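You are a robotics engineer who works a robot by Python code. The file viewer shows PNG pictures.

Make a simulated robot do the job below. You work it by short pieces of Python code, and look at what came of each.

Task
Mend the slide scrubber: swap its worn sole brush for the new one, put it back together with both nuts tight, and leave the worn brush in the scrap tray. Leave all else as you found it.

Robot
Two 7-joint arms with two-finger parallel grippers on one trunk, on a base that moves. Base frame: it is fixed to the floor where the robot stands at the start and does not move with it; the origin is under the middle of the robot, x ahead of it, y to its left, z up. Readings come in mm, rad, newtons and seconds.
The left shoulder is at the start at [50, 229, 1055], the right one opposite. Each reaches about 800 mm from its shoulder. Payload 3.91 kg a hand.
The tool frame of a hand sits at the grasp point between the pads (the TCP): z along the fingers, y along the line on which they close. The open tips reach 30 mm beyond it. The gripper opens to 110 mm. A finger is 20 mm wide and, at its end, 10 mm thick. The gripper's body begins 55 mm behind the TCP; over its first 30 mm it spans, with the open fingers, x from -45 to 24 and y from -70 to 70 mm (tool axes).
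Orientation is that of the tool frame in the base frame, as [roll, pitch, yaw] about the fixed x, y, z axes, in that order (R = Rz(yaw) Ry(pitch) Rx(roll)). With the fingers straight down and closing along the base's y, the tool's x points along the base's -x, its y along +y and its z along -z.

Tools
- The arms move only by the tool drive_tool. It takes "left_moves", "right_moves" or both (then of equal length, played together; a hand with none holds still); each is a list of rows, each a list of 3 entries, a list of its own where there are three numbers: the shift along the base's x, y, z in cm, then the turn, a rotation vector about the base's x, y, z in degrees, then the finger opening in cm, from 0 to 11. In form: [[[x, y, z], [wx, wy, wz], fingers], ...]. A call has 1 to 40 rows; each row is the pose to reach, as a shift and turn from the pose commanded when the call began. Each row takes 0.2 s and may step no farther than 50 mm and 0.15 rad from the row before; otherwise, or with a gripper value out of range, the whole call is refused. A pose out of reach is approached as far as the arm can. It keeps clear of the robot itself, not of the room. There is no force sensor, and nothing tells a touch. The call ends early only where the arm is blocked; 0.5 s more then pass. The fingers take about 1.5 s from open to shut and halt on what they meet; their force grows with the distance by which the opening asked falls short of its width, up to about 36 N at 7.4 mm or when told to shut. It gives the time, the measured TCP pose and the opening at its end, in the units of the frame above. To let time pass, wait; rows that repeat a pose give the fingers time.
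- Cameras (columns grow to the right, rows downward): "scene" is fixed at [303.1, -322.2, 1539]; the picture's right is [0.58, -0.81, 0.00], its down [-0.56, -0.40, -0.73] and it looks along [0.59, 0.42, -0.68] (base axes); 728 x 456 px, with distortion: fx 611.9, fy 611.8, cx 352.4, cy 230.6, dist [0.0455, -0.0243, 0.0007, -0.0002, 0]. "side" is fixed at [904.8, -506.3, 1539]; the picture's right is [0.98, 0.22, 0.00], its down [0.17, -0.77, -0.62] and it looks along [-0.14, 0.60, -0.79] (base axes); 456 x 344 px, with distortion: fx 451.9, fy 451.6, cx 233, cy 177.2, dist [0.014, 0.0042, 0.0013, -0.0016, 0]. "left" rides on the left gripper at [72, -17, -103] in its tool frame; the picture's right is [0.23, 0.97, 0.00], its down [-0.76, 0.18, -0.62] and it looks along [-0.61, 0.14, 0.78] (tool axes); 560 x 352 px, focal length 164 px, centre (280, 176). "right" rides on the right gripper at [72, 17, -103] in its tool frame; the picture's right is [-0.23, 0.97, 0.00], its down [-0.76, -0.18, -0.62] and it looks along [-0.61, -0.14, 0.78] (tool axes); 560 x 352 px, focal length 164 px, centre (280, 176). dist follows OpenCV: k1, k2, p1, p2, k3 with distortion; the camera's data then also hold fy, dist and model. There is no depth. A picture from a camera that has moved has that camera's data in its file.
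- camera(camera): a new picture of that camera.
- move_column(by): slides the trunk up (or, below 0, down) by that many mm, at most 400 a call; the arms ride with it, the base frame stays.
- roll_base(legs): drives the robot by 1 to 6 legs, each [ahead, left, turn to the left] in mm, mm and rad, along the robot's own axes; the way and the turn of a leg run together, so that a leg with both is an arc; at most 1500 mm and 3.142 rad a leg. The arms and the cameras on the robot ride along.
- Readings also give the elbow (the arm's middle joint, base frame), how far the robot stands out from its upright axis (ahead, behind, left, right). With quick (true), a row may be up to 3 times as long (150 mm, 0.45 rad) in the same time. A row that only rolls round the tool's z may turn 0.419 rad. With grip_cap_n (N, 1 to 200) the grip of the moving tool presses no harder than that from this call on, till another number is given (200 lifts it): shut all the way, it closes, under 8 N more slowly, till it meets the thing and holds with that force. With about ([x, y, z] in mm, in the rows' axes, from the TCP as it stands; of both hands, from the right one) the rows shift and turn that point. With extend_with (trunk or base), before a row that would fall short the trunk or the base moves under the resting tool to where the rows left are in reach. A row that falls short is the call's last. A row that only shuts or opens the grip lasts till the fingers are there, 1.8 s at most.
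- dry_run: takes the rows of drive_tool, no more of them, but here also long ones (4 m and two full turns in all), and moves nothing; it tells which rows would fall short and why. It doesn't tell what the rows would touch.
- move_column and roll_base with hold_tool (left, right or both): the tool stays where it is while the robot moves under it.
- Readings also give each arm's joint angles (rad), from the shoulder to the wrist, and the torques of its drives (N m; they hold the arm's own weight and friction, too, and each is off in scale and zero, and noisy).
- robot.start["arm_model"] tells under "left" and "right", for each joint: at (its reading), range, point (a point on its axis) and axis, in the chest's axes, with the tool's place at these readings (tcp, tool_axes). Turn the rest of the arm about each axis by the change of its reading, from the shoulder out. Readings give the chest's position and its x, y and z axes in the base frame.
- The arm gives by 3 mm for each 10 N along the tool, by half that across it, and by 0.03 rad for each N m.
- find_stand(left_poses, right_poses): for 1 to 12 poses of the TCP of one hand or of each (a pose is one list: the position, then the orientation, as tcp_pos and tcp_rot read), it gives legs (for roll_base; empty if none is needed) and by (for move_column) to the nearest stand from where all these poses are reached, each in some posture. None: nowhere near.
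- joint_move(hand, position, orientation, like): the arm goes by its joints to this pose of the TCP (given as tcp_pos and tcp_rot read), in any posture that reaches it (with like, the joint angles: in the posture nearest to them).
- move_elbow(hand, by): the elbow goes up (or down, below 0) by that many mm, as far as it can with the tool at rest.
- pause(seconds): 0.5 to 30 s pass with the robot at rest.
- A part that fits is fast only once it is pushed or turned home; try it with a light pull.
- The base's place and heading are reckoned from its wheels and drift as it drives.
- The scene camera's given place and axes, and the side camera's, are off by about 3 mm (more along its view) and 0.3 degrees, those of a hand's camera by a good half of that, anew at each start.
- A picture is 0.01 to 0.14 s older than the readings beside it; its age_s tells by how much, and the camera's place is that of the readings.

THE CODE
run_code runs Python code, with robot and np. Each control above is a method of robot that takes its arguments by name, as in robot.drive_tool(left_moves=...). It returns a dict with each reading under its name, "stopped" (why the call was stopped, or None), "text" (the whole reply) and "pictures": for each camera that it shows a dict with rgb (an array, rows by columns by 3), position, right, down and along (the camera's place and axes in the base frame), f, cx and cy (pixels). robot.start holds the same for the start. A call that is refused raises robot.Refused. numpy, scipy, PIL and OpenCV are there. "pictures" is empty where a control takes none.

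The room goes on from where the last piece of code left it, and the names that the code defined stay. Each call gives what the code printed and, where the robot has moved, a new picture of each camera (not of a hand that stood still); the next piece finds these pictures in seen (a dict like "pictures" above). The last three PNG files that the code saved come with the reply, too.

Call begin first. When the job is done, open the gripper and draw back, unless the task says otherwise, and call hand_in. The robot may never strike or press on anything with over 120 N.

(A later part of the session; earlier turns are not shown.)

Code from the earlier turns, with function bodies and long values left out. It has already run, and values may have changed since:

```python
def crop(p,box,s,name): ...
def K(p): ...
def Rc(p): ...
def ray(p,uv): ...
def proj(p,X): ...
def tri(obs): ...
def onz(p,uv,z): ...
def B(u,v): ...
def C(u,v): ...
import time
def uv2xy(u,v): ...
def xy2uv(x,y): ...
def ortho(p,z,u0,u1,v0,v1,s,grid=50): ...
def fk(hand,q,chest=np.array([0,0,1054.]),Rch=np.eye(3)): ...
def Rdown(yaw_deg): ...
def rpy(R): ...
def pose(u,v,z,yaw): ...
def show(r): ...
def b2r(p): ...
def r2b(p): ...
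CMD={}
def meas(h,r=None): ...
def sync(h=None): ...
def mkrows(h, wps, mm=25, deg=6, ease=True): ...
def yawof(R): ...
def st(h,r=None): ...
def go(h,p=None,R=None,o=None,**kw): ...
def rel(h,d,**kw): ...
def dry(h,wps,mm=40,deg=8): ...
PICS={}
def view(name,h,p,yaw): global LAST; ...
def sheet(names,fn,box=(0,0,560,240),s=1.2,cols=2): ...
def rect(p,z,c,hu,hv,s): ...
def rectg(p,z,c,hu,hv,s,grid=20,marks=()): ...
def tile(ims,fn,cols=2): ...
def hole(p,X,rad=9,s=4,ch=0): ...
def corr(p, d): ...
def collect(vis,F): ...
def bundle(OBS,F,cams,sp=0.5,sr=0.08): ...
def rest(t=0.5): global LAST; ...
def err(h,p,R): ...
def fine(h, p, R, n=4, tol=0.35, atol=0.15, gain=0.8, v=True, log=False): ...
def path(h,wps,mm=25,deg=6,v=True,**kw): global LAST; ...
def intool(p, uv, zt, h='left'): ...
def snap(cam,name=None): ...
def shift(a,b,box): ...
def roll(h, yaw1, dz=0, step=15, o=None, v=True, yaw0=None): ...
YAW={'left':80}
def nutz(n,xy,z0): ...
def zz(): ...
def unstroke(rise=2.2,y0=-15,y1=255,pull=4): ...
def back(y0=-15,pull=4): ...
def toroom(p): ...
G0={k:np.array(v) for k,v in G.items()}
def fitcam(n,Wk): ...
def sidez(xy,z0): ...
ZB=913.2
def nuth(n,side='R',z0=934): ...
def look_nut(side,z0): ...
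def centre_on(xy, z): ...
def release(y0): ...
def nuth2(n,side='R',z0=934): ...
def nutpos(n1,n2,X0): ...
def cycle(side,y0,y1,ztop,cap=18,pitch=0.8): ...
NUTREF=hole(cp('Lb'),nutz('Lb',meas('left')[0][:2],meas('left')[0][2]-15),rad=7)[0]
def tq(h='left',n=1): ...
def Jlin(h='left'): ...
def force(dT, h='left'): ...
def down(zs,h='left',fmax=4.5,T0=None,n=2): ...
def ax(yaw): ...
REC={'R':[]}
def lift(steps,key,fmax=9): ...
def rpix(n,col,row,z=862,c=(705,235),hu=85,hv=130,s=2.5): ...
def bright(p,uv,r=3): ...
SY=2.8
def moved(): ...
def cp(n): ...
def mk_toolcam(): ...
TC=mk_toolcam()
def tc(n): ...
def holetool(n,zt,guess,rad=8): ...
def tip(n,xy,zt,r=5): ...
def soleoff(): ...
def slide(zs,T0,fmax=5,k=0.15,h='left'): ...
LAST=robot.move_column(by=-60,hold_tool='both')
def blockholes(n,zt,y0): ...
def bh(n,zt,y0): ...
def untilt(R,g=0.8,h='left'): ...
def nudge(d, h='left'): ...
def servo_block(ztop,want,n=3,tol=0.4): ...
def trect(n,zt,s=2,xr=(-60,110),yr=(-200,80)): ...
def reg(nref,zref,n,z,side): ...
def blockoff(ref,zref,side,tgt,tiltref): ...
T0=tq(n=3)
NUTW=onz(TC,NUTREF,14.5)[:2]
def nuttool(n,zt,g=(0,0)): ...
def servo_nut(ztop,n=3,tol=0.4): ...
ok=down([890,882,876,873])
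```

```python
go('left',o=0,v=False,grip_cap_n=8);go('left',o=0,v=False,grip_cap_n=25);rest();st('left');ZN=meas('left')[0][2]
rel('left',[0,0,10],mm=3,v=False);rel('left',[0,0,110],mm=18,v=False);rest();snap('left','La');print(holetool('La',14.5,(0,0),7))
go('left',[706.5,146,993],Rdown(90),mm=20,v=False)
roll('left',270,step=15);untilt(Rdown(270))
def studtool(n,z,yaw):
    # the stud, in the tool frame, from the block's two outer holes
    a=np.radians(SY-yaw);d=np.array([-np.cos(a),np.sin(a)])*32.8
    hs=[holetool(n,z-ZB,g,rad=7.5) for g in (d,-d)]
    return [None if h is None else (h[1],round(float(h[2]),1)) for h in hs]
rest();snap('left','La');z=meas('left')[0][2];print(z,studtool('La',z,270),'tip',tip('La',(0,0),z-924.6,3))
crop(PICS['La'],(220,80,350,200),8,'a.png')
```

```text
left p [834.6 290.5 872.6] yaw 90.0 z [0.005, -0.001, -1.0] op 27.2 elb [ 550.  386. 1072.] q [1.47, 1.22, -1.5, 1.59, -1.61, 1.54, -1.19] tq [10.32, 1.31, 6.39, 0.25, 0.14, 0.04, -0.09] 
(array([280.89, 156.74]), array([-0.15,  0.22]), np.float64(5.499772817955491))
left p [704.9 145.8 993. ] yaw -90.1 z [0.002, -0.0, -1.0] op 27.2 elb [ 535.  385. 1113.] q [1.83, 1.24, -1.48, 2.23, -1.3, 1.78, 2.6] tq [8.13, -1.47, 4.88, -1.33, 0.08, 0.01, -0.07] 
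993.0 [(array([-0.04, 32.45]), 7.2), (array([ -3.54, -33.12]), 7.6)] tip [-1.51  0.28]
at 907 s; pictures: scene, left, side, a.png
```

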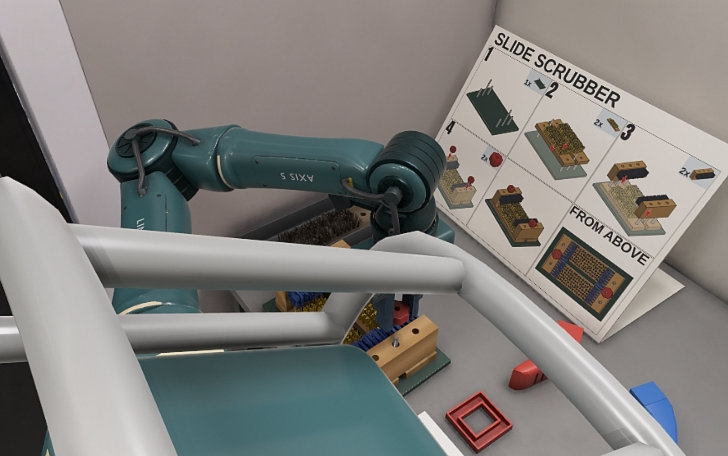

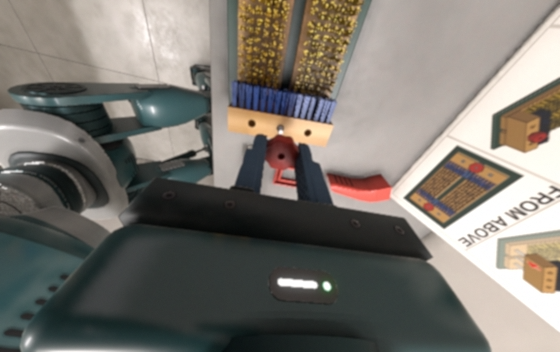

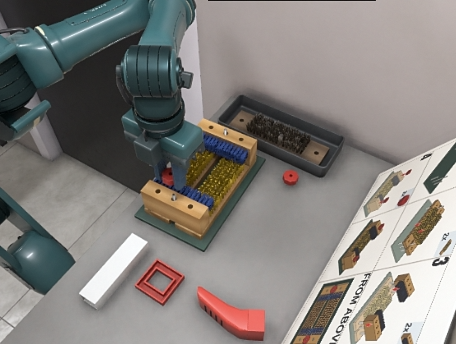

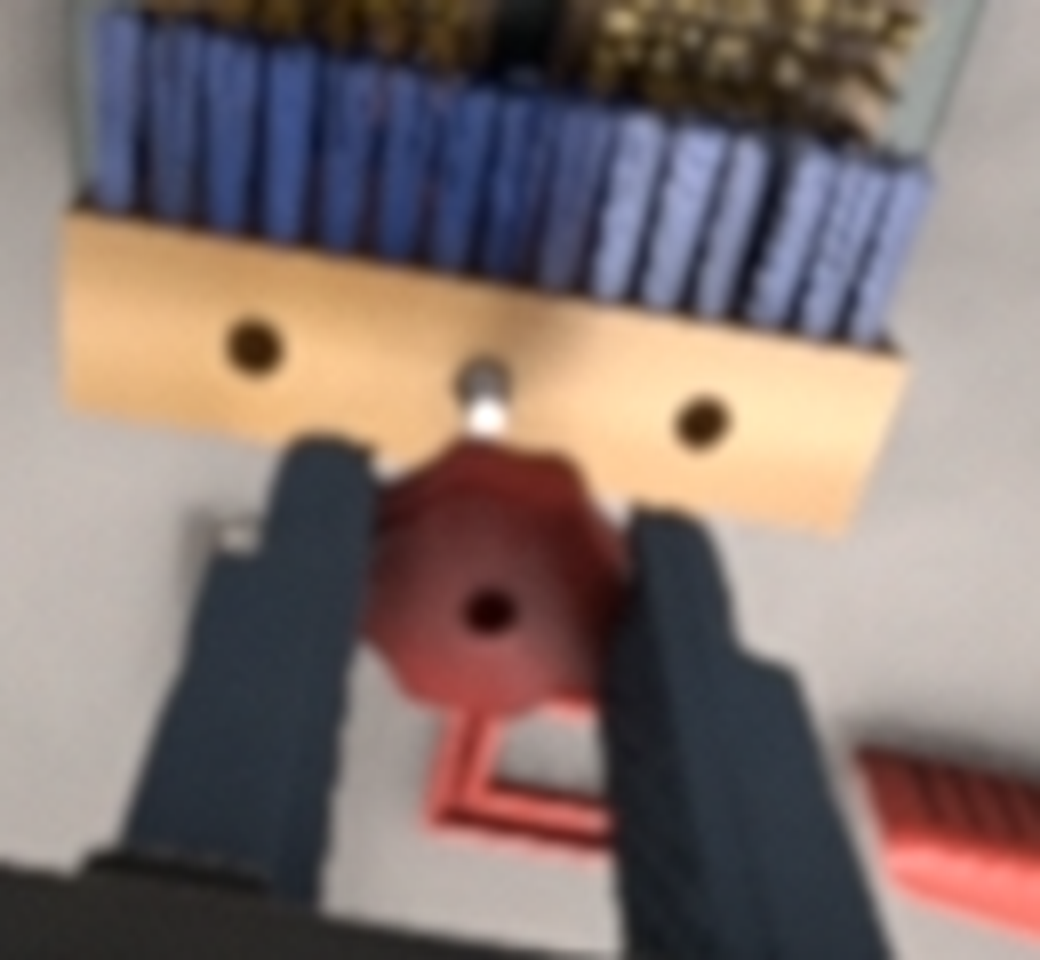

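```python
def studoff(yaw,nut,bias):
    rest();snap('left','La');z=(meas('left')[0][2]+CMD['left'][0][2])/2
    hs=studtool('La',z,yaw);a,b=hs[0][0],hs[1][0];L_=np.linalg.norm(a-b);m=(a+b)/2
    k=1+0.5*(65.6/L_-1);c0=TC['position'][:2];m=c0+(m-c0)*k
    d=m+np.array(bias)-np.array(nut);e=CMD['left'][1]@np.array([d[0],d[1],0])
    print('  holes',hs,'L %.1f'%L_,'off(tool)',d,meas('left')[0],meas('left')[1][:2,2].round(3).tolist())
    return e[:2]
nudge([0,-1.1,0]);go('left',[706.5,146,966],mm=6,v=False)
for i in range(4):
    e=studoff(270,(-0.15,0.22),(0.3,0.5))
    if np.abs(e).max()<0.5: break
    nudge([e[0]*0.7,e[1]*0.7,0])
T0=tq(n=3)
ok=slide([962,960,958,956,954,952,950.5,949,947.5,946],T0,fmax=4)
snap('left','La');print(holetool('La',14.5,(0,0),7));crop(PICS['La'],(220,80,350,200),8,'a.png')
```

```text
holes [(array([-0.73, 31.75]), 9.1), (array([ -2.21, -32.13]), 7.7)] L 63.9 off(tool) [-1.99  0.31] [705.42 145.   965.9 ] [0.002, -0.003]
  holes [(array([ 2.21, 32.53]), 7.7), (array([ -0.81, -32.39]), 7.7)] L 65.0 off(tool) [0.82 0.43] [704.38 142.83 965.7 ] [0.002, -0.003]
  holes [(array([-0.06, 31.26]), 9.0), (array([ -1.63, -32.69]), 7.7)] L 64.0 off(tool) [-1.31 -0.23] [704.81 143.73 964.2 ] [0.002, -0.003]
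  holes [(array([ 2.53, 33.01]), 7.5), (array([ -0.81, -32.12]), 7.7)] L 65.2 off(tool) [1.1  0.78] [704.97 143.25 966.  ] [0.002, -0.003]
cmd [706.5 146.  962. ] [707.27 145.76 964.  ] yaw -90.23 F [-0.   0.1 -0.9]
cmd [706.5 146.  960. ] [706.48 143.78 961.1 ] yaw -90.23 F [-0.   0.1  0.2]
cmd [706.5 146.  958. ] [706.35 144.16 958.5 ] yaw -90.23 F [ 0.1 -0.1  0.1]
cmd [706.5 146.  956. ] [706.29 143.72 957.4 ] yaw -90.23 F [-0.5  0.   0.4]
cmd [706.5 146.  954. ] [705.89 143.36 955.8 ] yaw -90.23 F [0.  0.1 0.7]
cmd [706.5 146.  952. ] [705.59 143.9  952.5 ] yaw -90.23 F [ 0.2  0.3 -0.6]
cmd [706.5 146.  950.5] [706.59 144.99 951.8 ] yaw -90.23 F [-0.6  0.4  1. ]
cmd [706.5 146.  949. ] [705.97 144.34 950.5 ] yaw -90.23 F [-1.2  0.5  1. ]
cmd [706.32 146.   947.5 ] [705.93 144.44 950.5 ] yaw -90.23 F [-0.5  0.6  2.6]
cmd [706.32 146.   946.  ] [705.93 144.44 950.5 ] yaw -90.23 F [-2.2 -1.   7.4]
(array([280.85, 155.79]), array([ 0.74, -0.02]), np.float64(4.959758317635954))
at 929 s; pictures: scene, left, side, a.png
```

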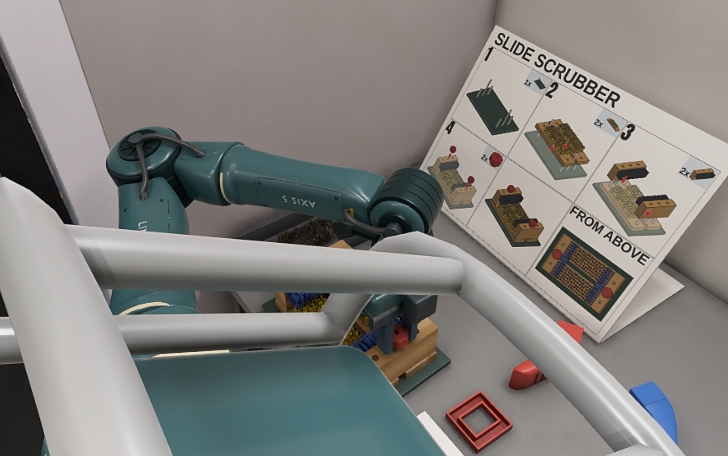

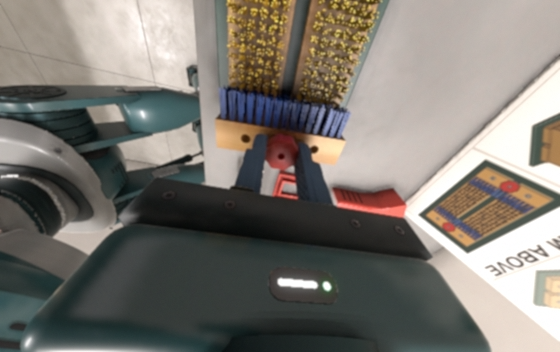

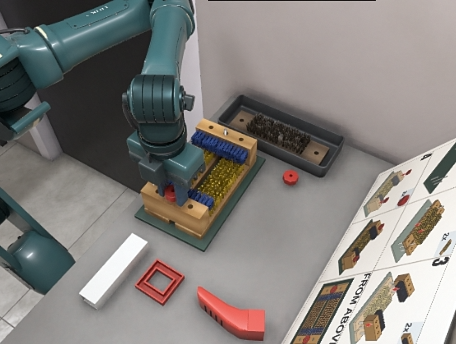

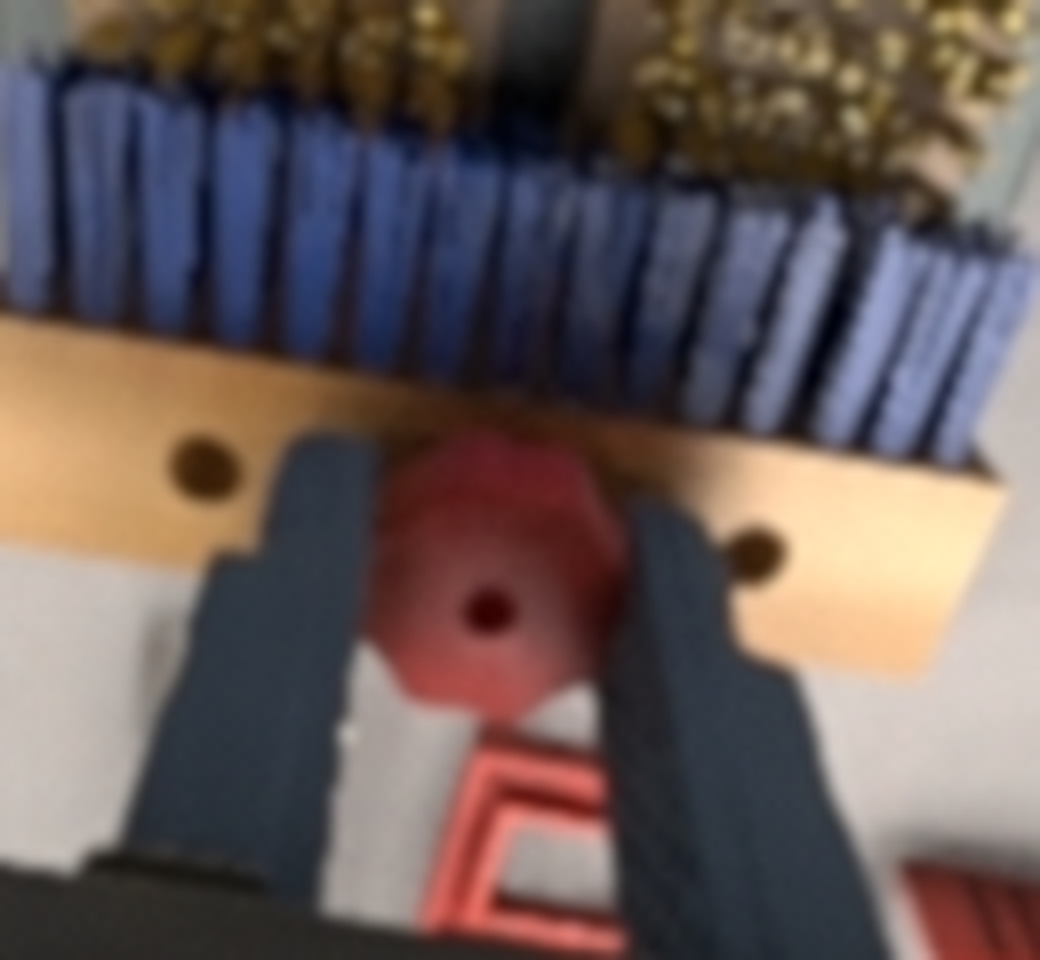

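```python
rel('left',[0,0.3,1.6],v=False)
TURN={'R':0.,'L':0.}
roll('left',-38,-0.7,step=8,v=False);TURN['R']+=308;rest();st('left');print(force(tq(n=2)-T0),moved())
def look_nut2(side,z0):
    rest();snap('left','Lx');X,xy=nuth('Lx',side,z0);G0[side+'h1'][:2]=xy-np.array([32.75,1.5]);return X
go('left',o=4.5,v=False);rel('left',[0,0,2],v=False)
G0['Rh1'][:2]=[673.5,143.8]
X=look_nut2('R',935.5);print('nut',X,nuth2('Lx','R',935.5),meas('left')[0])
crop(PICS['Lx'],(220,80,350,210),6,'a.png')
```

```text
left p [707.1 144.  949.4] yaw -38.1 z [0.006, -0.002, -1.0] op 27.2 elb [ 534.  391. 1090.] q [1.62, 1.27, -1.42, 2.27, -1.43, 1.71, -2.78] tq [5.32, 0.46, 3.01, -0.14, 0.42, 0.47, -0.05] 
[ 2.01 -0.84  7.25] (([0.28, -0.26], 0.909), ([0.39, -0.02], 0.915), ([0.44, 0.27], 0.848))
nut [706.21 146.14 934.91] (array([705.5 , 146.46, 936.17]), np.float64(64.0)) [706.36 145.33 948.4 ]
at 942 s; pictures: scene, left, side, a.png
```

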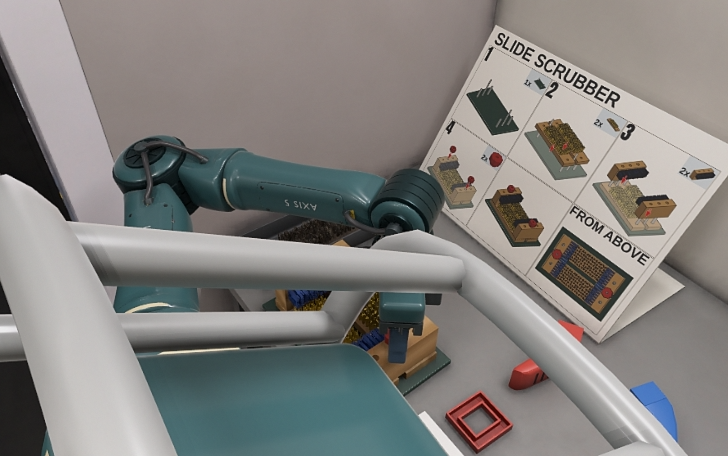

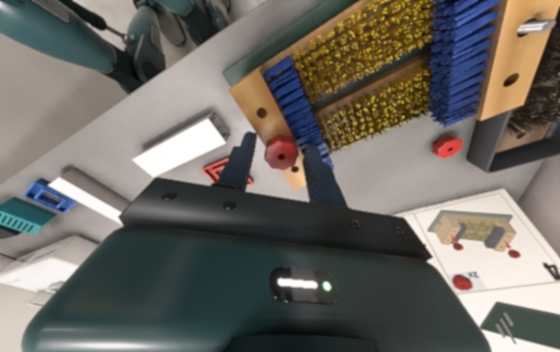

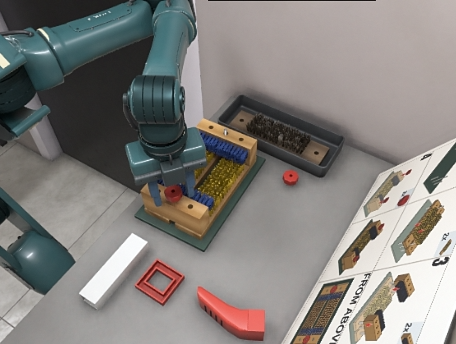

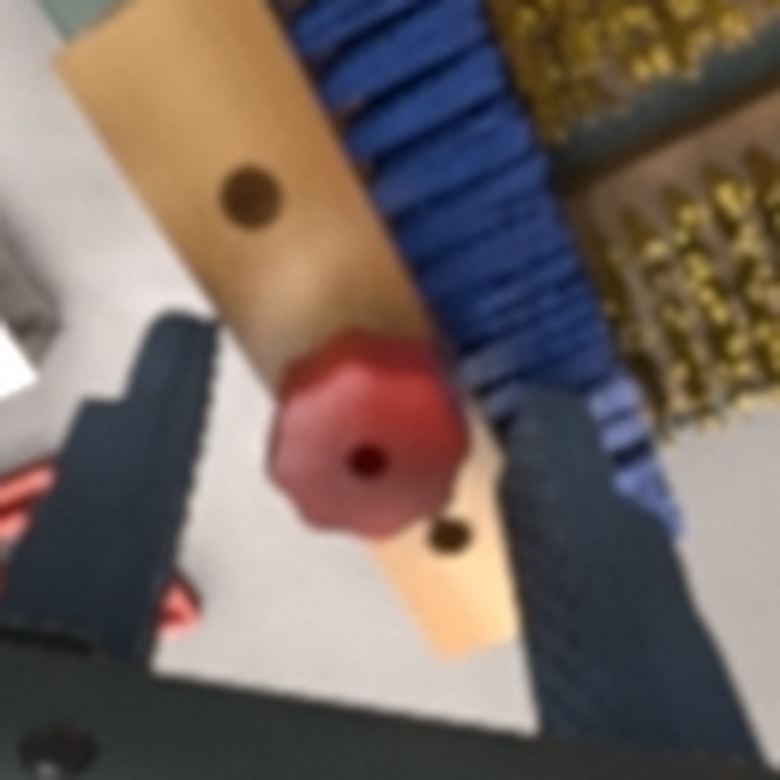

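```python
def regrip(y1,ztop,cap=25):
    roll('left',y1,step=20,v=False);rest();snap('left','La')
    pm=meas('left')[0];c=nuttool('La',pm[2]-ztop);d=c-NUTW
    e=CMD['left'][1]@np.array([d[0],d[1],0])*0.7;e[2]=0.6*(ztop+14.8-pm[2])
    if np.abs(e).max()>0.4: nudge(e)
    rest();T=tq(n=2)
    go('left',o=0.0,v=False,grip_cap_n=cap);rest()
    print('  regrip off',c,'op',LAST['left_opening'],'F',force(tq(n=1)-T),meas('left')[0])
    return T
def onstroke(side,y1,y0,ztop):
    T=regrip(y1,ztop)
    roll('left',y0,-0.8*(y1-y0)/360,step=9,v=False);TURN[side]+=y1-y0;rest()
    print('  end F',force(tq(n=1)-T),'t7',LAST['left_joint torques'][6],'turns %.2f'%(TURN[side]/360),moved())
    go('left',o=4.5,v=False)
    X=look_nut2(side,ztop-0.7);print('nut',X)
    return ztop-0.8*(y1-y0)/360
zt=935.0
for i in range(2): zt=onstroke('R',277,-38,zt)
st('left')
```

```text
regrip off [ 0.69 -0.64] op 27.1 F [ 0.25 -0.25 -0.45] [705.94 144.12 949.5 ]
  end F [ 2.69 -2.72  1.65] t7 -0.07 turns 1.73 (([0.26, -0.22], 0.91), ([0.38, -0.04], 0.902), ([0.44, 0.28], 0.851))
nut [706.22 146.22 934.07]
  regrip off [ 0.14 -1.25] op 27.2 F [-0.21 -0.2   0.2 ] [705.46 146.71 948.6 ]
  end F [ 3.63  0.68 -0.36] t7 0.0 turns 2.61 (([0.18, -0.31], 0.909), ([0.5, -0.08], 0.994), ([0.44, 0.27], 0.85))
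nut [707.1  144.98 933.85]
left p [704.1 144.9 946.4] yaw -38.1 z [0.002, -0.001, -1.0] op 44.9 elb [ 529.  388. 1097.] q [1.59, 1.27, -1.41, 2.28, -1.45, 1.7, -2.78] tq [8.19, -0.1, 5.01, -0.77, 0.2, 0.06, -0.04]
at 977 s; pictures: scene, side
```

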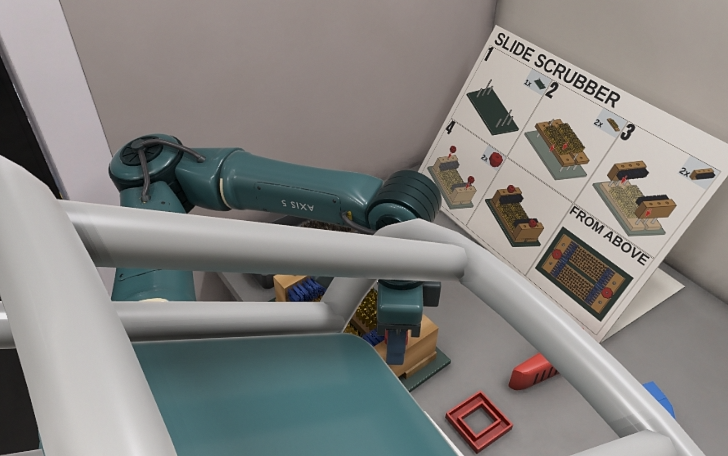

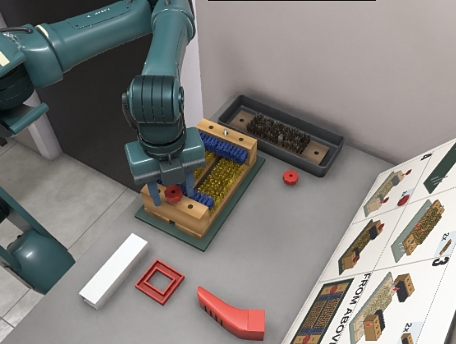

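```python
def creep(side,y0,step=7,lim=-0.30,log=False):
    ts=[]
    while YAW['left']-y0>0.5:
        d=min(step,YAW['left']-y0)
        roll('left',YAW['left']-d,-0.8*d/360,step=8,v=False);TURN[side]+=d
        t=LAST['left_joint torques'][6];lag=(yawof(meas('left')[1])-YAW['left']+180)%360-180
        ts.append((round(t,2),round(lag,1)))
        if t<lim:
            rest();t2=LAST['left_joint torques'][6]
            if t2<lim+0.06: print(' t7',[x[0] for x in ts],t2,'lag',[float(x[1]) for x in ts[-4:]]);return True
    print(' t7',[x[0] for x in ts]);return False
def finestroke(side,y1,y0,ztop):
    T=regrip(y1,ztop,cap=200)
    hit=creep(side,y0)
    print('  yaw',YAW['left'],'turns %.2f'%(TURN[side]/360),moved())
    if hit: return True,ztop
    go('left',o=4.5,v=False)
    X=look_nut2(side,ztop-0.7);print('nut',X)
    return False,ztop-0.8*(y1-y0)/360
t0=time.time()
hit,zt=finestroke('R',277,-38,933.6)
if not hit: hit,zt=finestroke('R',277,-38,zt)
print(hit,time.time()-t0);st('left')
```

```text
regrip off [-0.42  0.97] op 26.9 F [ 2.56  0.21 -1.04] [705.31 144.11 948.4 ]
 t7 [-0.13, -0.13, -0.14, -0.06, -0.13, -0.13, -0.16, -0.1, -0.13, -0.13, -0.08, -0.07, -0.15, -0.18, -0.16, -0.11, -0.15, -0.15, -0.1, -0.12, -0.03, -0.1, -0.12, -0.18, -0.15, -0.17, -0.05, -0.13, -0.19, -0.17, -0.16, -0.11, -0.13, -0.15, -0.11, -0.15, -0.13, -0.03, -0.16, -0.12, -0.08, -0.12, -0.13, -0.14, -0.17]
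  yaw -38 turns 3.48 (([0.15, -0.26], 0.911), ([0.5, -0.12], 0.993), ([0.36, 0.29], 0.881))
nut [706.88 146.28 932.33]
  regrip off [1.34 0.17] op 26.8 F [ 2.54 -0.01  0.23] [704.76 144.45 949.6 ]
 t7 [-0.15, -0.16, -0.17, -0.09, -0.07, -0.12, -0.02, -0.14, -0.17, -0.15, -0.19, -0.09, -0.1, -0.22, -0.13, -0.14, -0.14, -0.14, -0.16, -0.18, -0.24, -0.2, -0.31, -0.22, -0.21, -0.29, -0.25, -0.27, -0.26, -0.35, -0.33] -0.33 lag [0.2, 0.2, 0.3, 0.6]
  yaw 60 turns 4.08 (([0.52, 0.03], 0.903), ([0.57, -0.02], 0.996), ([0.42, 0.28], 0.863))
True 153.79391360282898
left p [705.3 146.2 949.2] yaw 60.1 z [-0.007, -0.003, -1.0] op 26.8 elb [ 541.  384. 1070.] q [1.25, 1.23, -1.05, 2.27, -1.5, 1.8, -1.06] tq [6.78, 4.03, 4.31, -0.69, -0.03, 1.0, -0.33]
at 1036 s; pictures: scene, left, side
```

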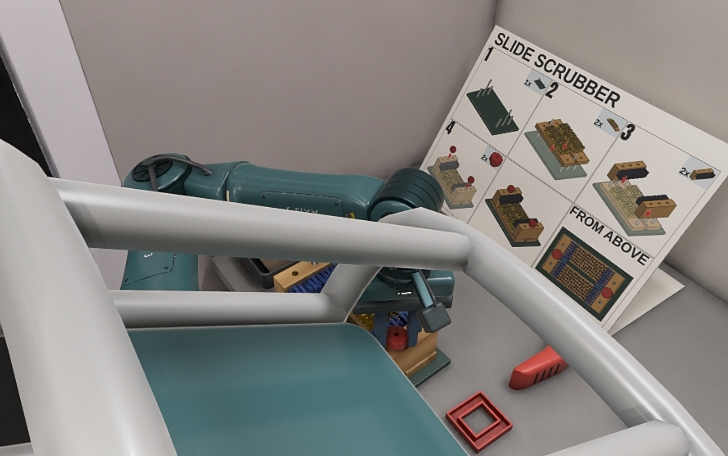

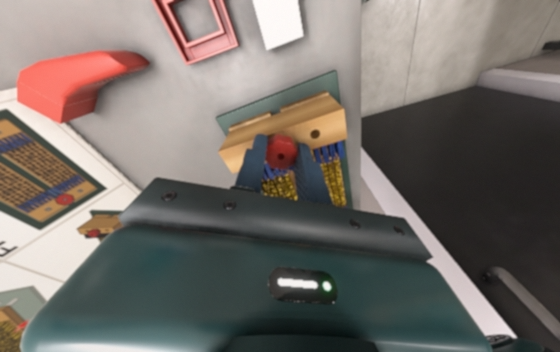

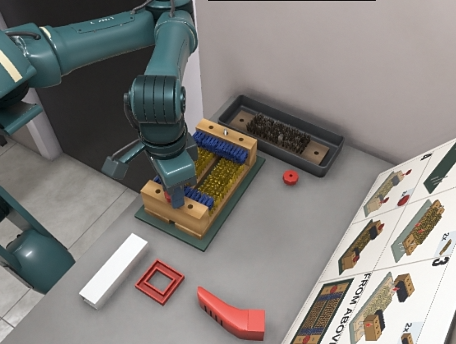

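```python
def tighten(side,n,step=4,lim=-0.6):
    s0=snap('side')
    for i in range(n):
        roll('left',YAW['left']-step,-0.8*step/360,step=8,v=False);TURN[side]+=step
        t1=LAST['left_joint torques'][6];rest();t=tq(n=3)[6];lag=(yawof(meas('left')[1])-YAW['left']+180)%360-180
        s=snap('side');box=(255,150,272,168) if side=='R' else (195,238,215,256);m=shift(s0,s,box)
        print('yaw',YAW['left'],'t7 %.2f %.2f'%(t1,t),'lag %.1f'%lag,'op',LAST['left_opening'],m)
        if t<lim or (m and np.abs(m[0]).max()>0.6): return True
    return False
tighten('R',14)
```

```text
yaw 56 t7 -0.32 -0.19 lag -0.2 op 26.8 ([-0.0, -0.02], 1.0)
yaw 52 t7 -0.36 -0.19 lag 0.2 op 26.8 ([-0.05, -0.08], 0.996)
yaw 48 t7 -0.40 -0.22 lag -0.1 op 26.8 ([-0.01, -0.02], 1.0)
yaw 44 t7 -0.39 -0.21 lag -0.1 op 26.8 ([-0.01, -0.02], 0.999)
yaw 40 t7 -0.41 -0.22 lag 0.2 op 26.8 ([-0.0, -0.02], 1.0)
yaw 36 t7 -0.42 -0.23 lag 0.0 op 26.8 ([-0.01, -0.02], 1.0)
yaw 32 t7 -0.45 -0.18 lag -0.1 op 26.8 ([-0.05, -0.05], 0.999)
yaw 28 t7 -0.46 -0.18 lag -0.1 op 26.8 ([-0.02, -0.05], 0.999)
yaw 24 t7 -0.43 -0.24 lag -0.0 op 26.8 ([0.02, -0.0], 1.0)
yaw 20 t7 -0.42 -0.27 lag 0.1 op 26.8 ([-0.03, -0.02], 1.0)
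yaw 16 t7 -0.47 -0.22 lag 0.2 op 26.8 ([-0.04, -0.04], 0.999)
yaw 12 t7 -0.43 -0.27 lag 0.3 op 26.8 ([0.03, 0.01], 1.0)
yaw 8 t7 -0.46 -0.18 lag 0.4 op 26.8 ([0.01, -0.02], 1.0)
yaw 4 t7 -0.46 -0.26 lag 0.1 op 26.8 ([0.03, -0.03], 1.0)
at 1065 s; pictures: scene, left, side
```

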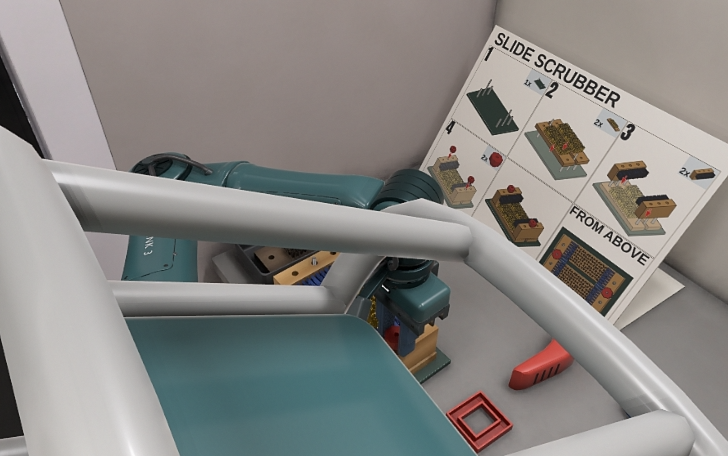

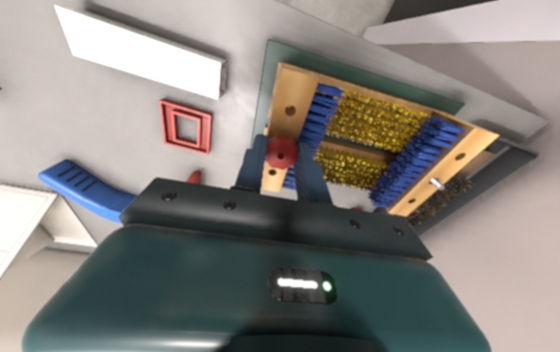

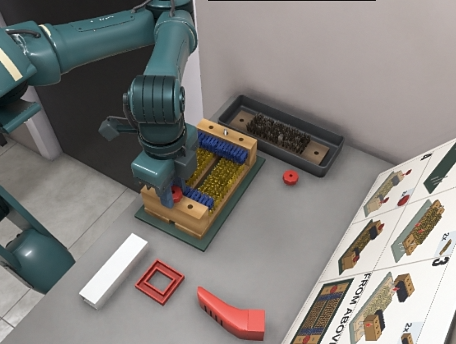

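```python
def tighten(side,n,step=4,lim=-0.72):
    s0=snap('side')
    for i in range(n):
        roll('left',YAW['left']-step,-0.8*step/360,step=8,v=False);TURN[side]+=step
        t1=LAST['left_joint torques'][6];lag1=(yawof(meas('left')[1])-YAW['left']+180)%360-180
        rest();t=tq(n=2)[6];lag=(yawof(meas('left')[1])-YAW['left']+180)%360-180
        s=snap('side');box=(255,150,272,168) if side=='R' else (195,238,215,256);m=shift(s0,s,box)
        print('yaw',YAW['left'],'t7 %.2f %.2f'%(t1,t),'lag %.1f %.1f'%(lag1,lag),'op',LAST['left_opening'],m)
        if t1<lim or (m and np.abs(m[0]).max()>0.6): return True
    return False
h_=tighten('R',5,step=3.8)
snap('left','Lt');print(nuth('Lt','R',932),nuth('L11','R',932),nuth('L12','R',932))
if not h_: h_=tighten('R',5)
sheet(['L11','Lt'],'a.png',box=(230,90,340,200),s=5,cols=2)
```

```text
yaw 0.20000000000000018 t7 -0.48 -0.28 lag 0.7 0.1 op 26.8 ([0.02, 0.02], 1.0)
yaw -3.5999999999999996 t7 -0.48 -0.30 lag 0.9 0.3 op 26.8 ([-0.0, 0.01], 1.0)
yaw -7.3999999999999995 t7 -0.49 -0.34 lag 0.9 0.3 op 26.8 ([-0.01, 0.01], 1.0)
yaw -11.2 t7 -0.51 -0.38 lag 1.1 0.3 op 26.8 ([0.02, -0.0], 1.0)
yaw -15.0 t7 -0.57 -0.30 lag 1.1 0.5 op 26.8 ([0.02, 0.02], 1.0)
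(array([706.5 , 146.39, 932.61]), array([706.49, 145.81])) (array([705.61, 145.25, 931.93]), array([705.6, 145. ])) (array([704.81, 145.88, 931.18]), array([704.81, 145.69]))
yaw -19.0 t7 -0.55 -0.31 lag 1.1 0.4 op 26.8 ([-0.02, -0.03], 1.0)
yaw -23.0 t7 -0.52 -0.32 lag 0.9 0.6 op 26.8 ([-0.05, -0.08], 0.997)
yaw -27.0 t7 -0.53 -0.31 lag 0.8 0.3 op 26.8 ([-0.02, -0.01], 1.0)
yaw -31.0 t7 -0.61 -0.38 lag 1.0 0.5 op 26.8 ([0.01, -0.02], 1.0)
yaw -35.0 t7 -0.63 -0.29 lag 1.1 0.5 op 26.8 ([0.02, -0.02], 1.0)
at 1080 s; pictures: scene, left, side, a.png
```

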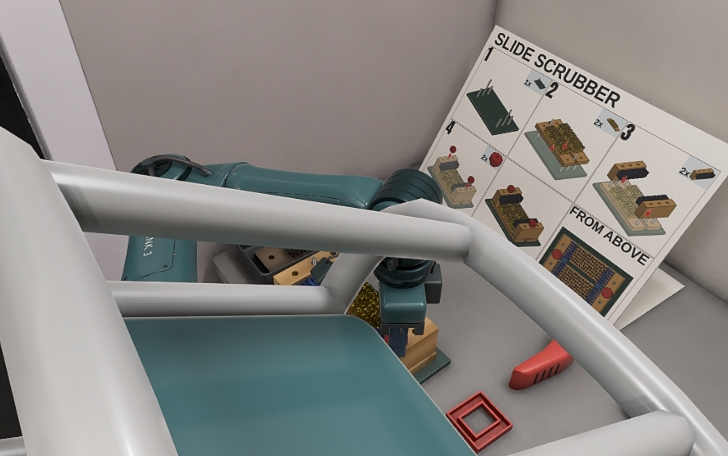

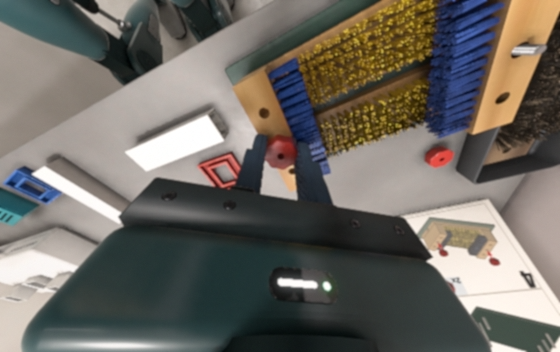

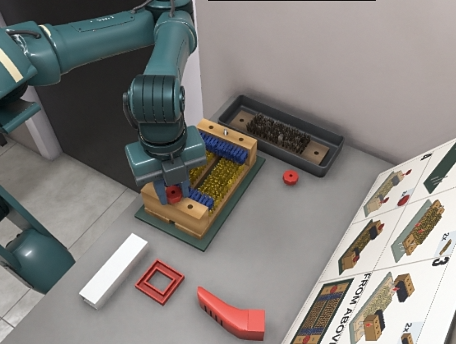

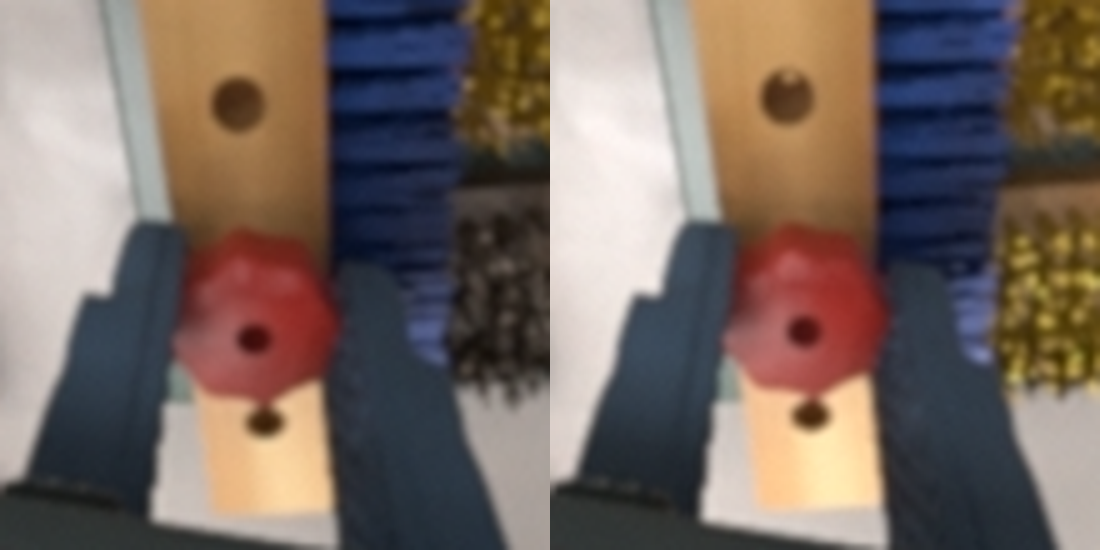

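```python
roll('left',-34.5,step=8,v=False);go('left',o=4.5,v=False);rest()
rel('left',[0,0,20],mm=5,v=False);rel('left',[0,0,30],mm=15,v=False)
print(LAST['chest position']);st('left')
roll('left',90,step=15,v=False)
go('left',[836.2,338.5,985],Rdown(90),mm=20);YAW['left']=90
go('left',[836.2,338.5,905],mm=14,v=False);untilt(Rdown(90))
servo_nut(858.2,n=2,tol=0.7)
ok=down([890,882,876,873]);servo_nut(858.2,n=2,tol=0.7)
go('left',o=0,v=False,grip_cap_n=8);go('left',o=0,v=False,grip_cap_n=25);rest();st('left');ZN=meas('left')[0][2]
rel('left',[0,0,10],mm=3,v=False);rel('left',[0,0,110],mm=18,v=False);rest();snap('left','La');NH=holetool('La',14.5,(0,0),7);print(NH)
crop(PICS['La'],(230,100,340,200),8,'a.png')
```

```text
[305.2, -244.9, 1101.8]
left p [704.6 145.5 998.4] yaw -34.6 z [-0.0, 0.001, -1.0] op 44.6 elb [ 554.  381. 1080.] q [1.31, 1.19, -0.94, 2.25, -1.4, 1.93, -2.68] tq [8.02, 1.52, 4.67, -0.84, 0.17, 0.06, -0.07] 
left p [833.7 336.3 990.1] yaw 89.9 z [-0.004, -0.001, -1.0] op 44.6 elb [ 557.  378. 1081.] q [1.33, 1.19, -0.98, 1.45, -1.71, 1.92, -1.35] tq [10.46, 2.94, 5.35, 0.47, 0.12, -0.01, 0.0] 
nut [-1.76 -0.9 ] [834.45 338.1  906.9 ]
nut [-0.47  0.31] [835.11 338.33 905.8 ]
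cmd 890.0 [836.07 337.4  893.6 ] F [ 0.  -0.1 -1. ]
cmd 882.0 [835.42 340.77 885.4 ] F [ 0.1 -0.1 -0.3]
cmd 876.0 [835.43 340.14 878.1 ] F [ 0.2 -0.  -1. ]
cmd 873.0 [834.14 339.58 875.6 ] F [ 0.1 -0.2 -0.7]
nut [ 1.32 -0.03] [834.14 339.58 875.6 ]
nut [-0.24  0.23] [835.84 338.37 873.8 ]
left p [835.8 338.4 873.8] yaw 89.9 z [0.005, -0.004, -1.0] op 27.1 elb [ 537.  388. 1059.] q [1.23, 1.24, -1.22, 1.47, -1.68, 1.58, -1.35] tq [10.15, 3.49, 6.18, 0.64, 0.19, -0.01, -0.05] 
(array([280.72, 156.42]), array([0.12, 0.01]), np.float64(5.435112742016328))
at 1109 s; pictures: scene, left, side, a.png
```

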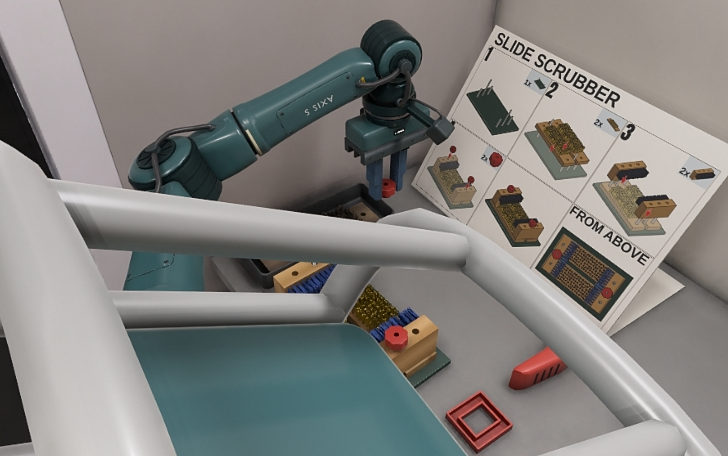

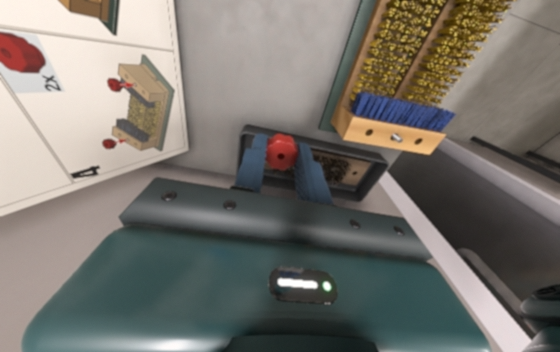

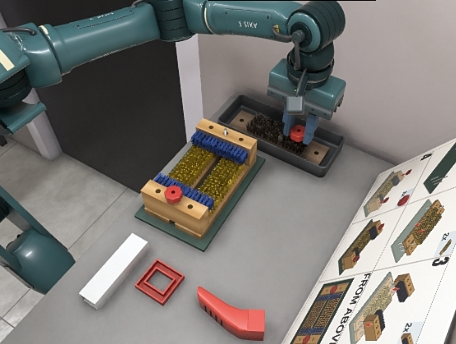

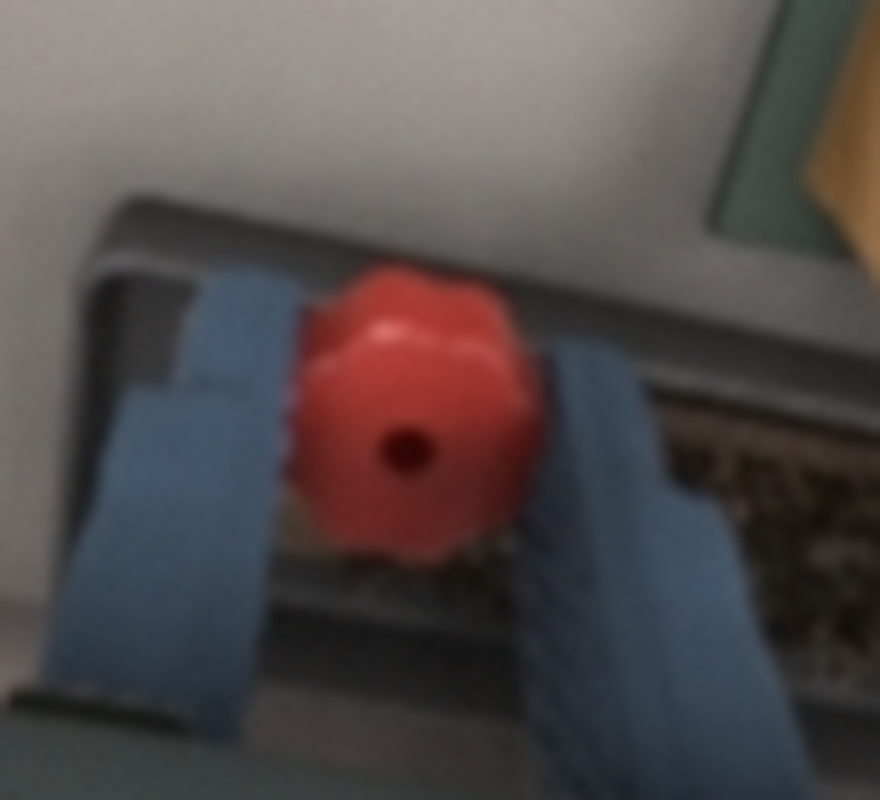

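```python
LAST=robot.move_elbow(hand='left',by=50);rest();st('left')
CMD['left']=(CMD['left'][0]+np.array([0,0,2.0]),CMD['left'][1])
go('left',[697.5,321,988],Rdown(90),mm=15)
roll('left',270,step=15);untilt(Rdown(270))
rest();snap('left','La');z=meas('left')[0][2];print(z,CMD['left'][0],studtool('La',z,270),'tip',tip('La',(0,0),z-924.6,3))
crop(PICS['La'],(220,80,350,200),8,'a.png')
```

```text
left p [836.1 340.4 995.7] yaw 89.9 z [0.005, -0.004, -1.0] op 27.1 elb [ 553.  383. 1094.] q [1.47, 1.21, -1.15, 1.43, -1.65, 1.88, -1.36] tq [10.32, 0.86, 5.44, 0.49, 0.16, -0.02, -0.05] 
left p [697.3 319.7 988.1] yaw 89.9 z [0.006, -0.004, -1.0] op 27.1 elb [ 416.  409. 1110.] q [1.37, 1.66, -1.11, 2.0, -1.45, 1.78, -1.2] tq [5.28, 1.66, 5.85, -1.18, 0.19, 0.1, -0.17] 
left p [697.5 321.  986.9] yaw -90.1 z [-0.006, 0.001, -1.0] op 27.1 elb [ 419.  409. 1109.] q [1.23, 1.65, -0.97, 2.0, -1.44, 1.79, 1.95] tq [5.18, 2.8, 5.94, -1.21, 0.12, 0.0, -0.1] 
986.8 [697.5 321.  988. ] [(array([ 2.61, 32.43]), 7.4), (array([ -0.61, -32.62]), 7.5)] tip [ 0.45 -0.79]
at 1118 s; pictures: scene, left, side, a.png
```

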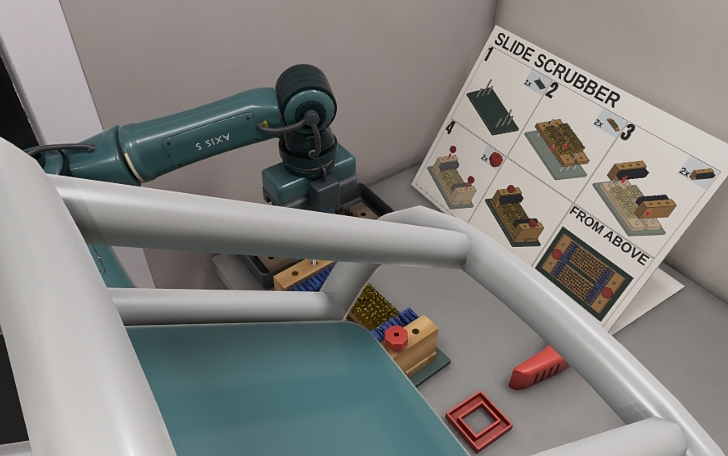

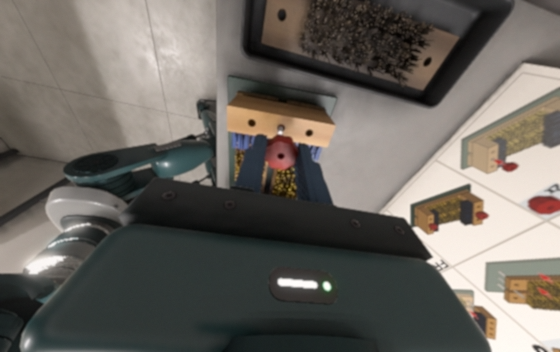

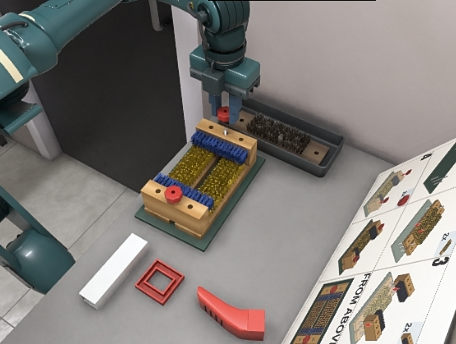

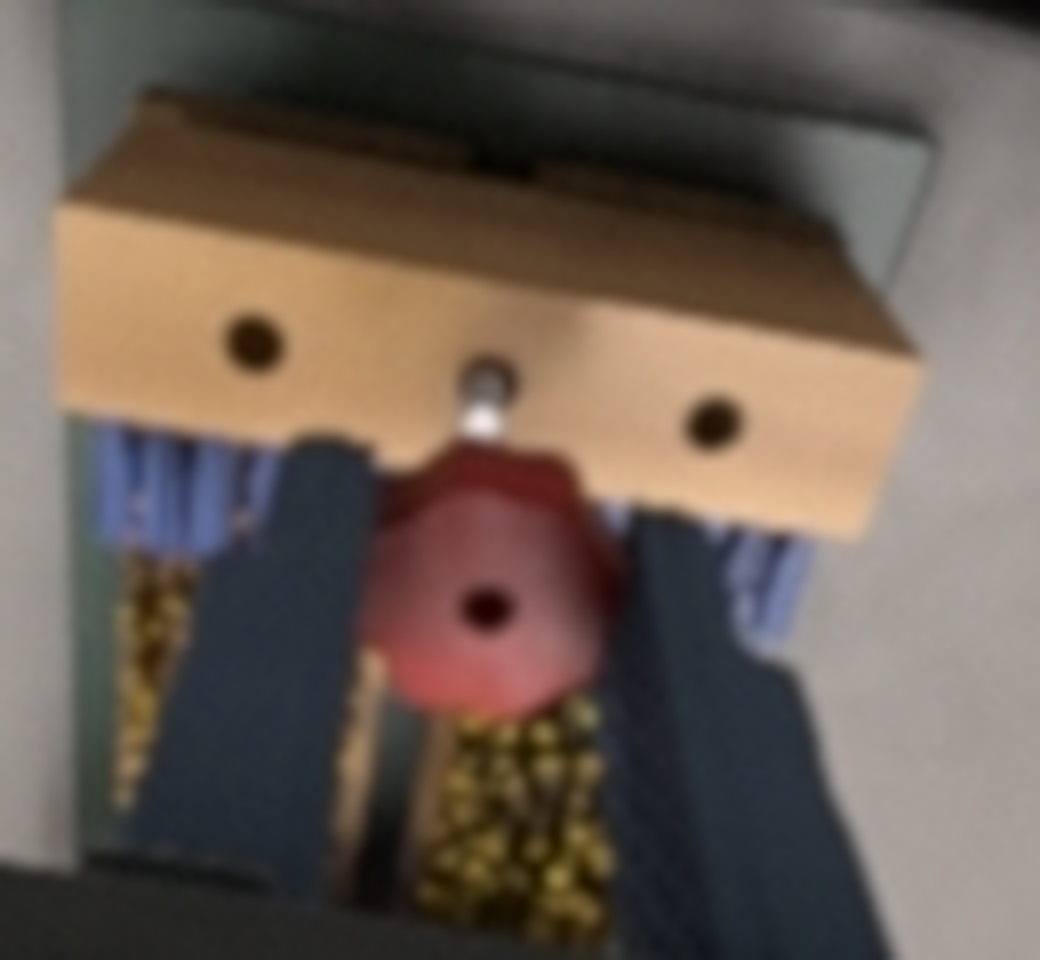

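```python
nudge([-0.5,0,0]);go('left',[697.5,321,971],mm=5,v=False)
for i in range(3):
    e=studoff(270,(0.12,0.0),(-0.5,-0.6))
    if np.abs(e).max()<0.6: break
    nudge([e[0]*0.6,e[1]*0.6,0])
T0=tq(n=3)
ok=slide([965,962,960,958,956,954,952,950.5,949,947.5,946],T0,fmax=3.5)
snap('left','La');print(holetool('La',14.5,(0,0),7));crop(PICS['La'],(220,80,350,200),8,'a.png');st('left')
```

```text
holes [(array([ 1.99, 33.16]), 7.4), (array([ -1.3 , -31.94]), 7.8)] L 65.2 off(tool) [-0.5   0.07] [696.43 321.66 971.5 ] [0.001, -0.004]
cmd [697.5 321.  965. ] [696.56 321.28 964.8 ] yaw -90.00 F [ 0.1 -0.1  1.1]
cmd [697.5 321.  962. ] [696.02 321.3  960.9 ] yaw -90.00 F [ 0.2 -0.  -0.3]
cmd [697.5 321.  960. ] [695.78 322.59 959.3 ] yaw -90.00 F [0.1 0.1 0.6]
cmd [697.5 321.  958. ] [696.86 322.23 958.8 ] yaw -90.00 F [-0.2 -0.1  0.2]
cmd [697.5 321.  956. ] [695.92 321.9  957.6 ] yaw -90.00 F [-0.4  0.   0.7]
cmd [697.5 321.  954. ] [697.17 320.43 953.4 ] yaw -90.00 F [-0.1  0.   1. ]
cmd [697.5 321.  952. ] [695.71 320.98 951.7 ] yaw -90.00 F [-0.6 -0.6 -0.2]
cmd [697.5 321.  950.5] [695.62 320.95 951.7 ] yaw -90.00 F [-0.2  0.   3.3]
cmd [697.5 321.  949. ] [695.62 320.95 951.7 ] yaw -90.00 F [-0.4  0.1  7.1]
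(array([280.41, 155.57]), array([ 0.87, -0.43]), np.float64(4.81773397961065))
left p [695.6 320.9 951.7] yaw -90.0 z [0.001, -0.004, -1.0] op 27.1 elb [ 411.  406. 1113.] q [1.16, 1.69, -1.04, 2.03, -1.48, 1.66, 1.94] tq [3.53, 3.49, 3.62, -0.78, 0.12, -0.03, -0.11]
at 1135 s; pictures: scene, left, side, a.png
```

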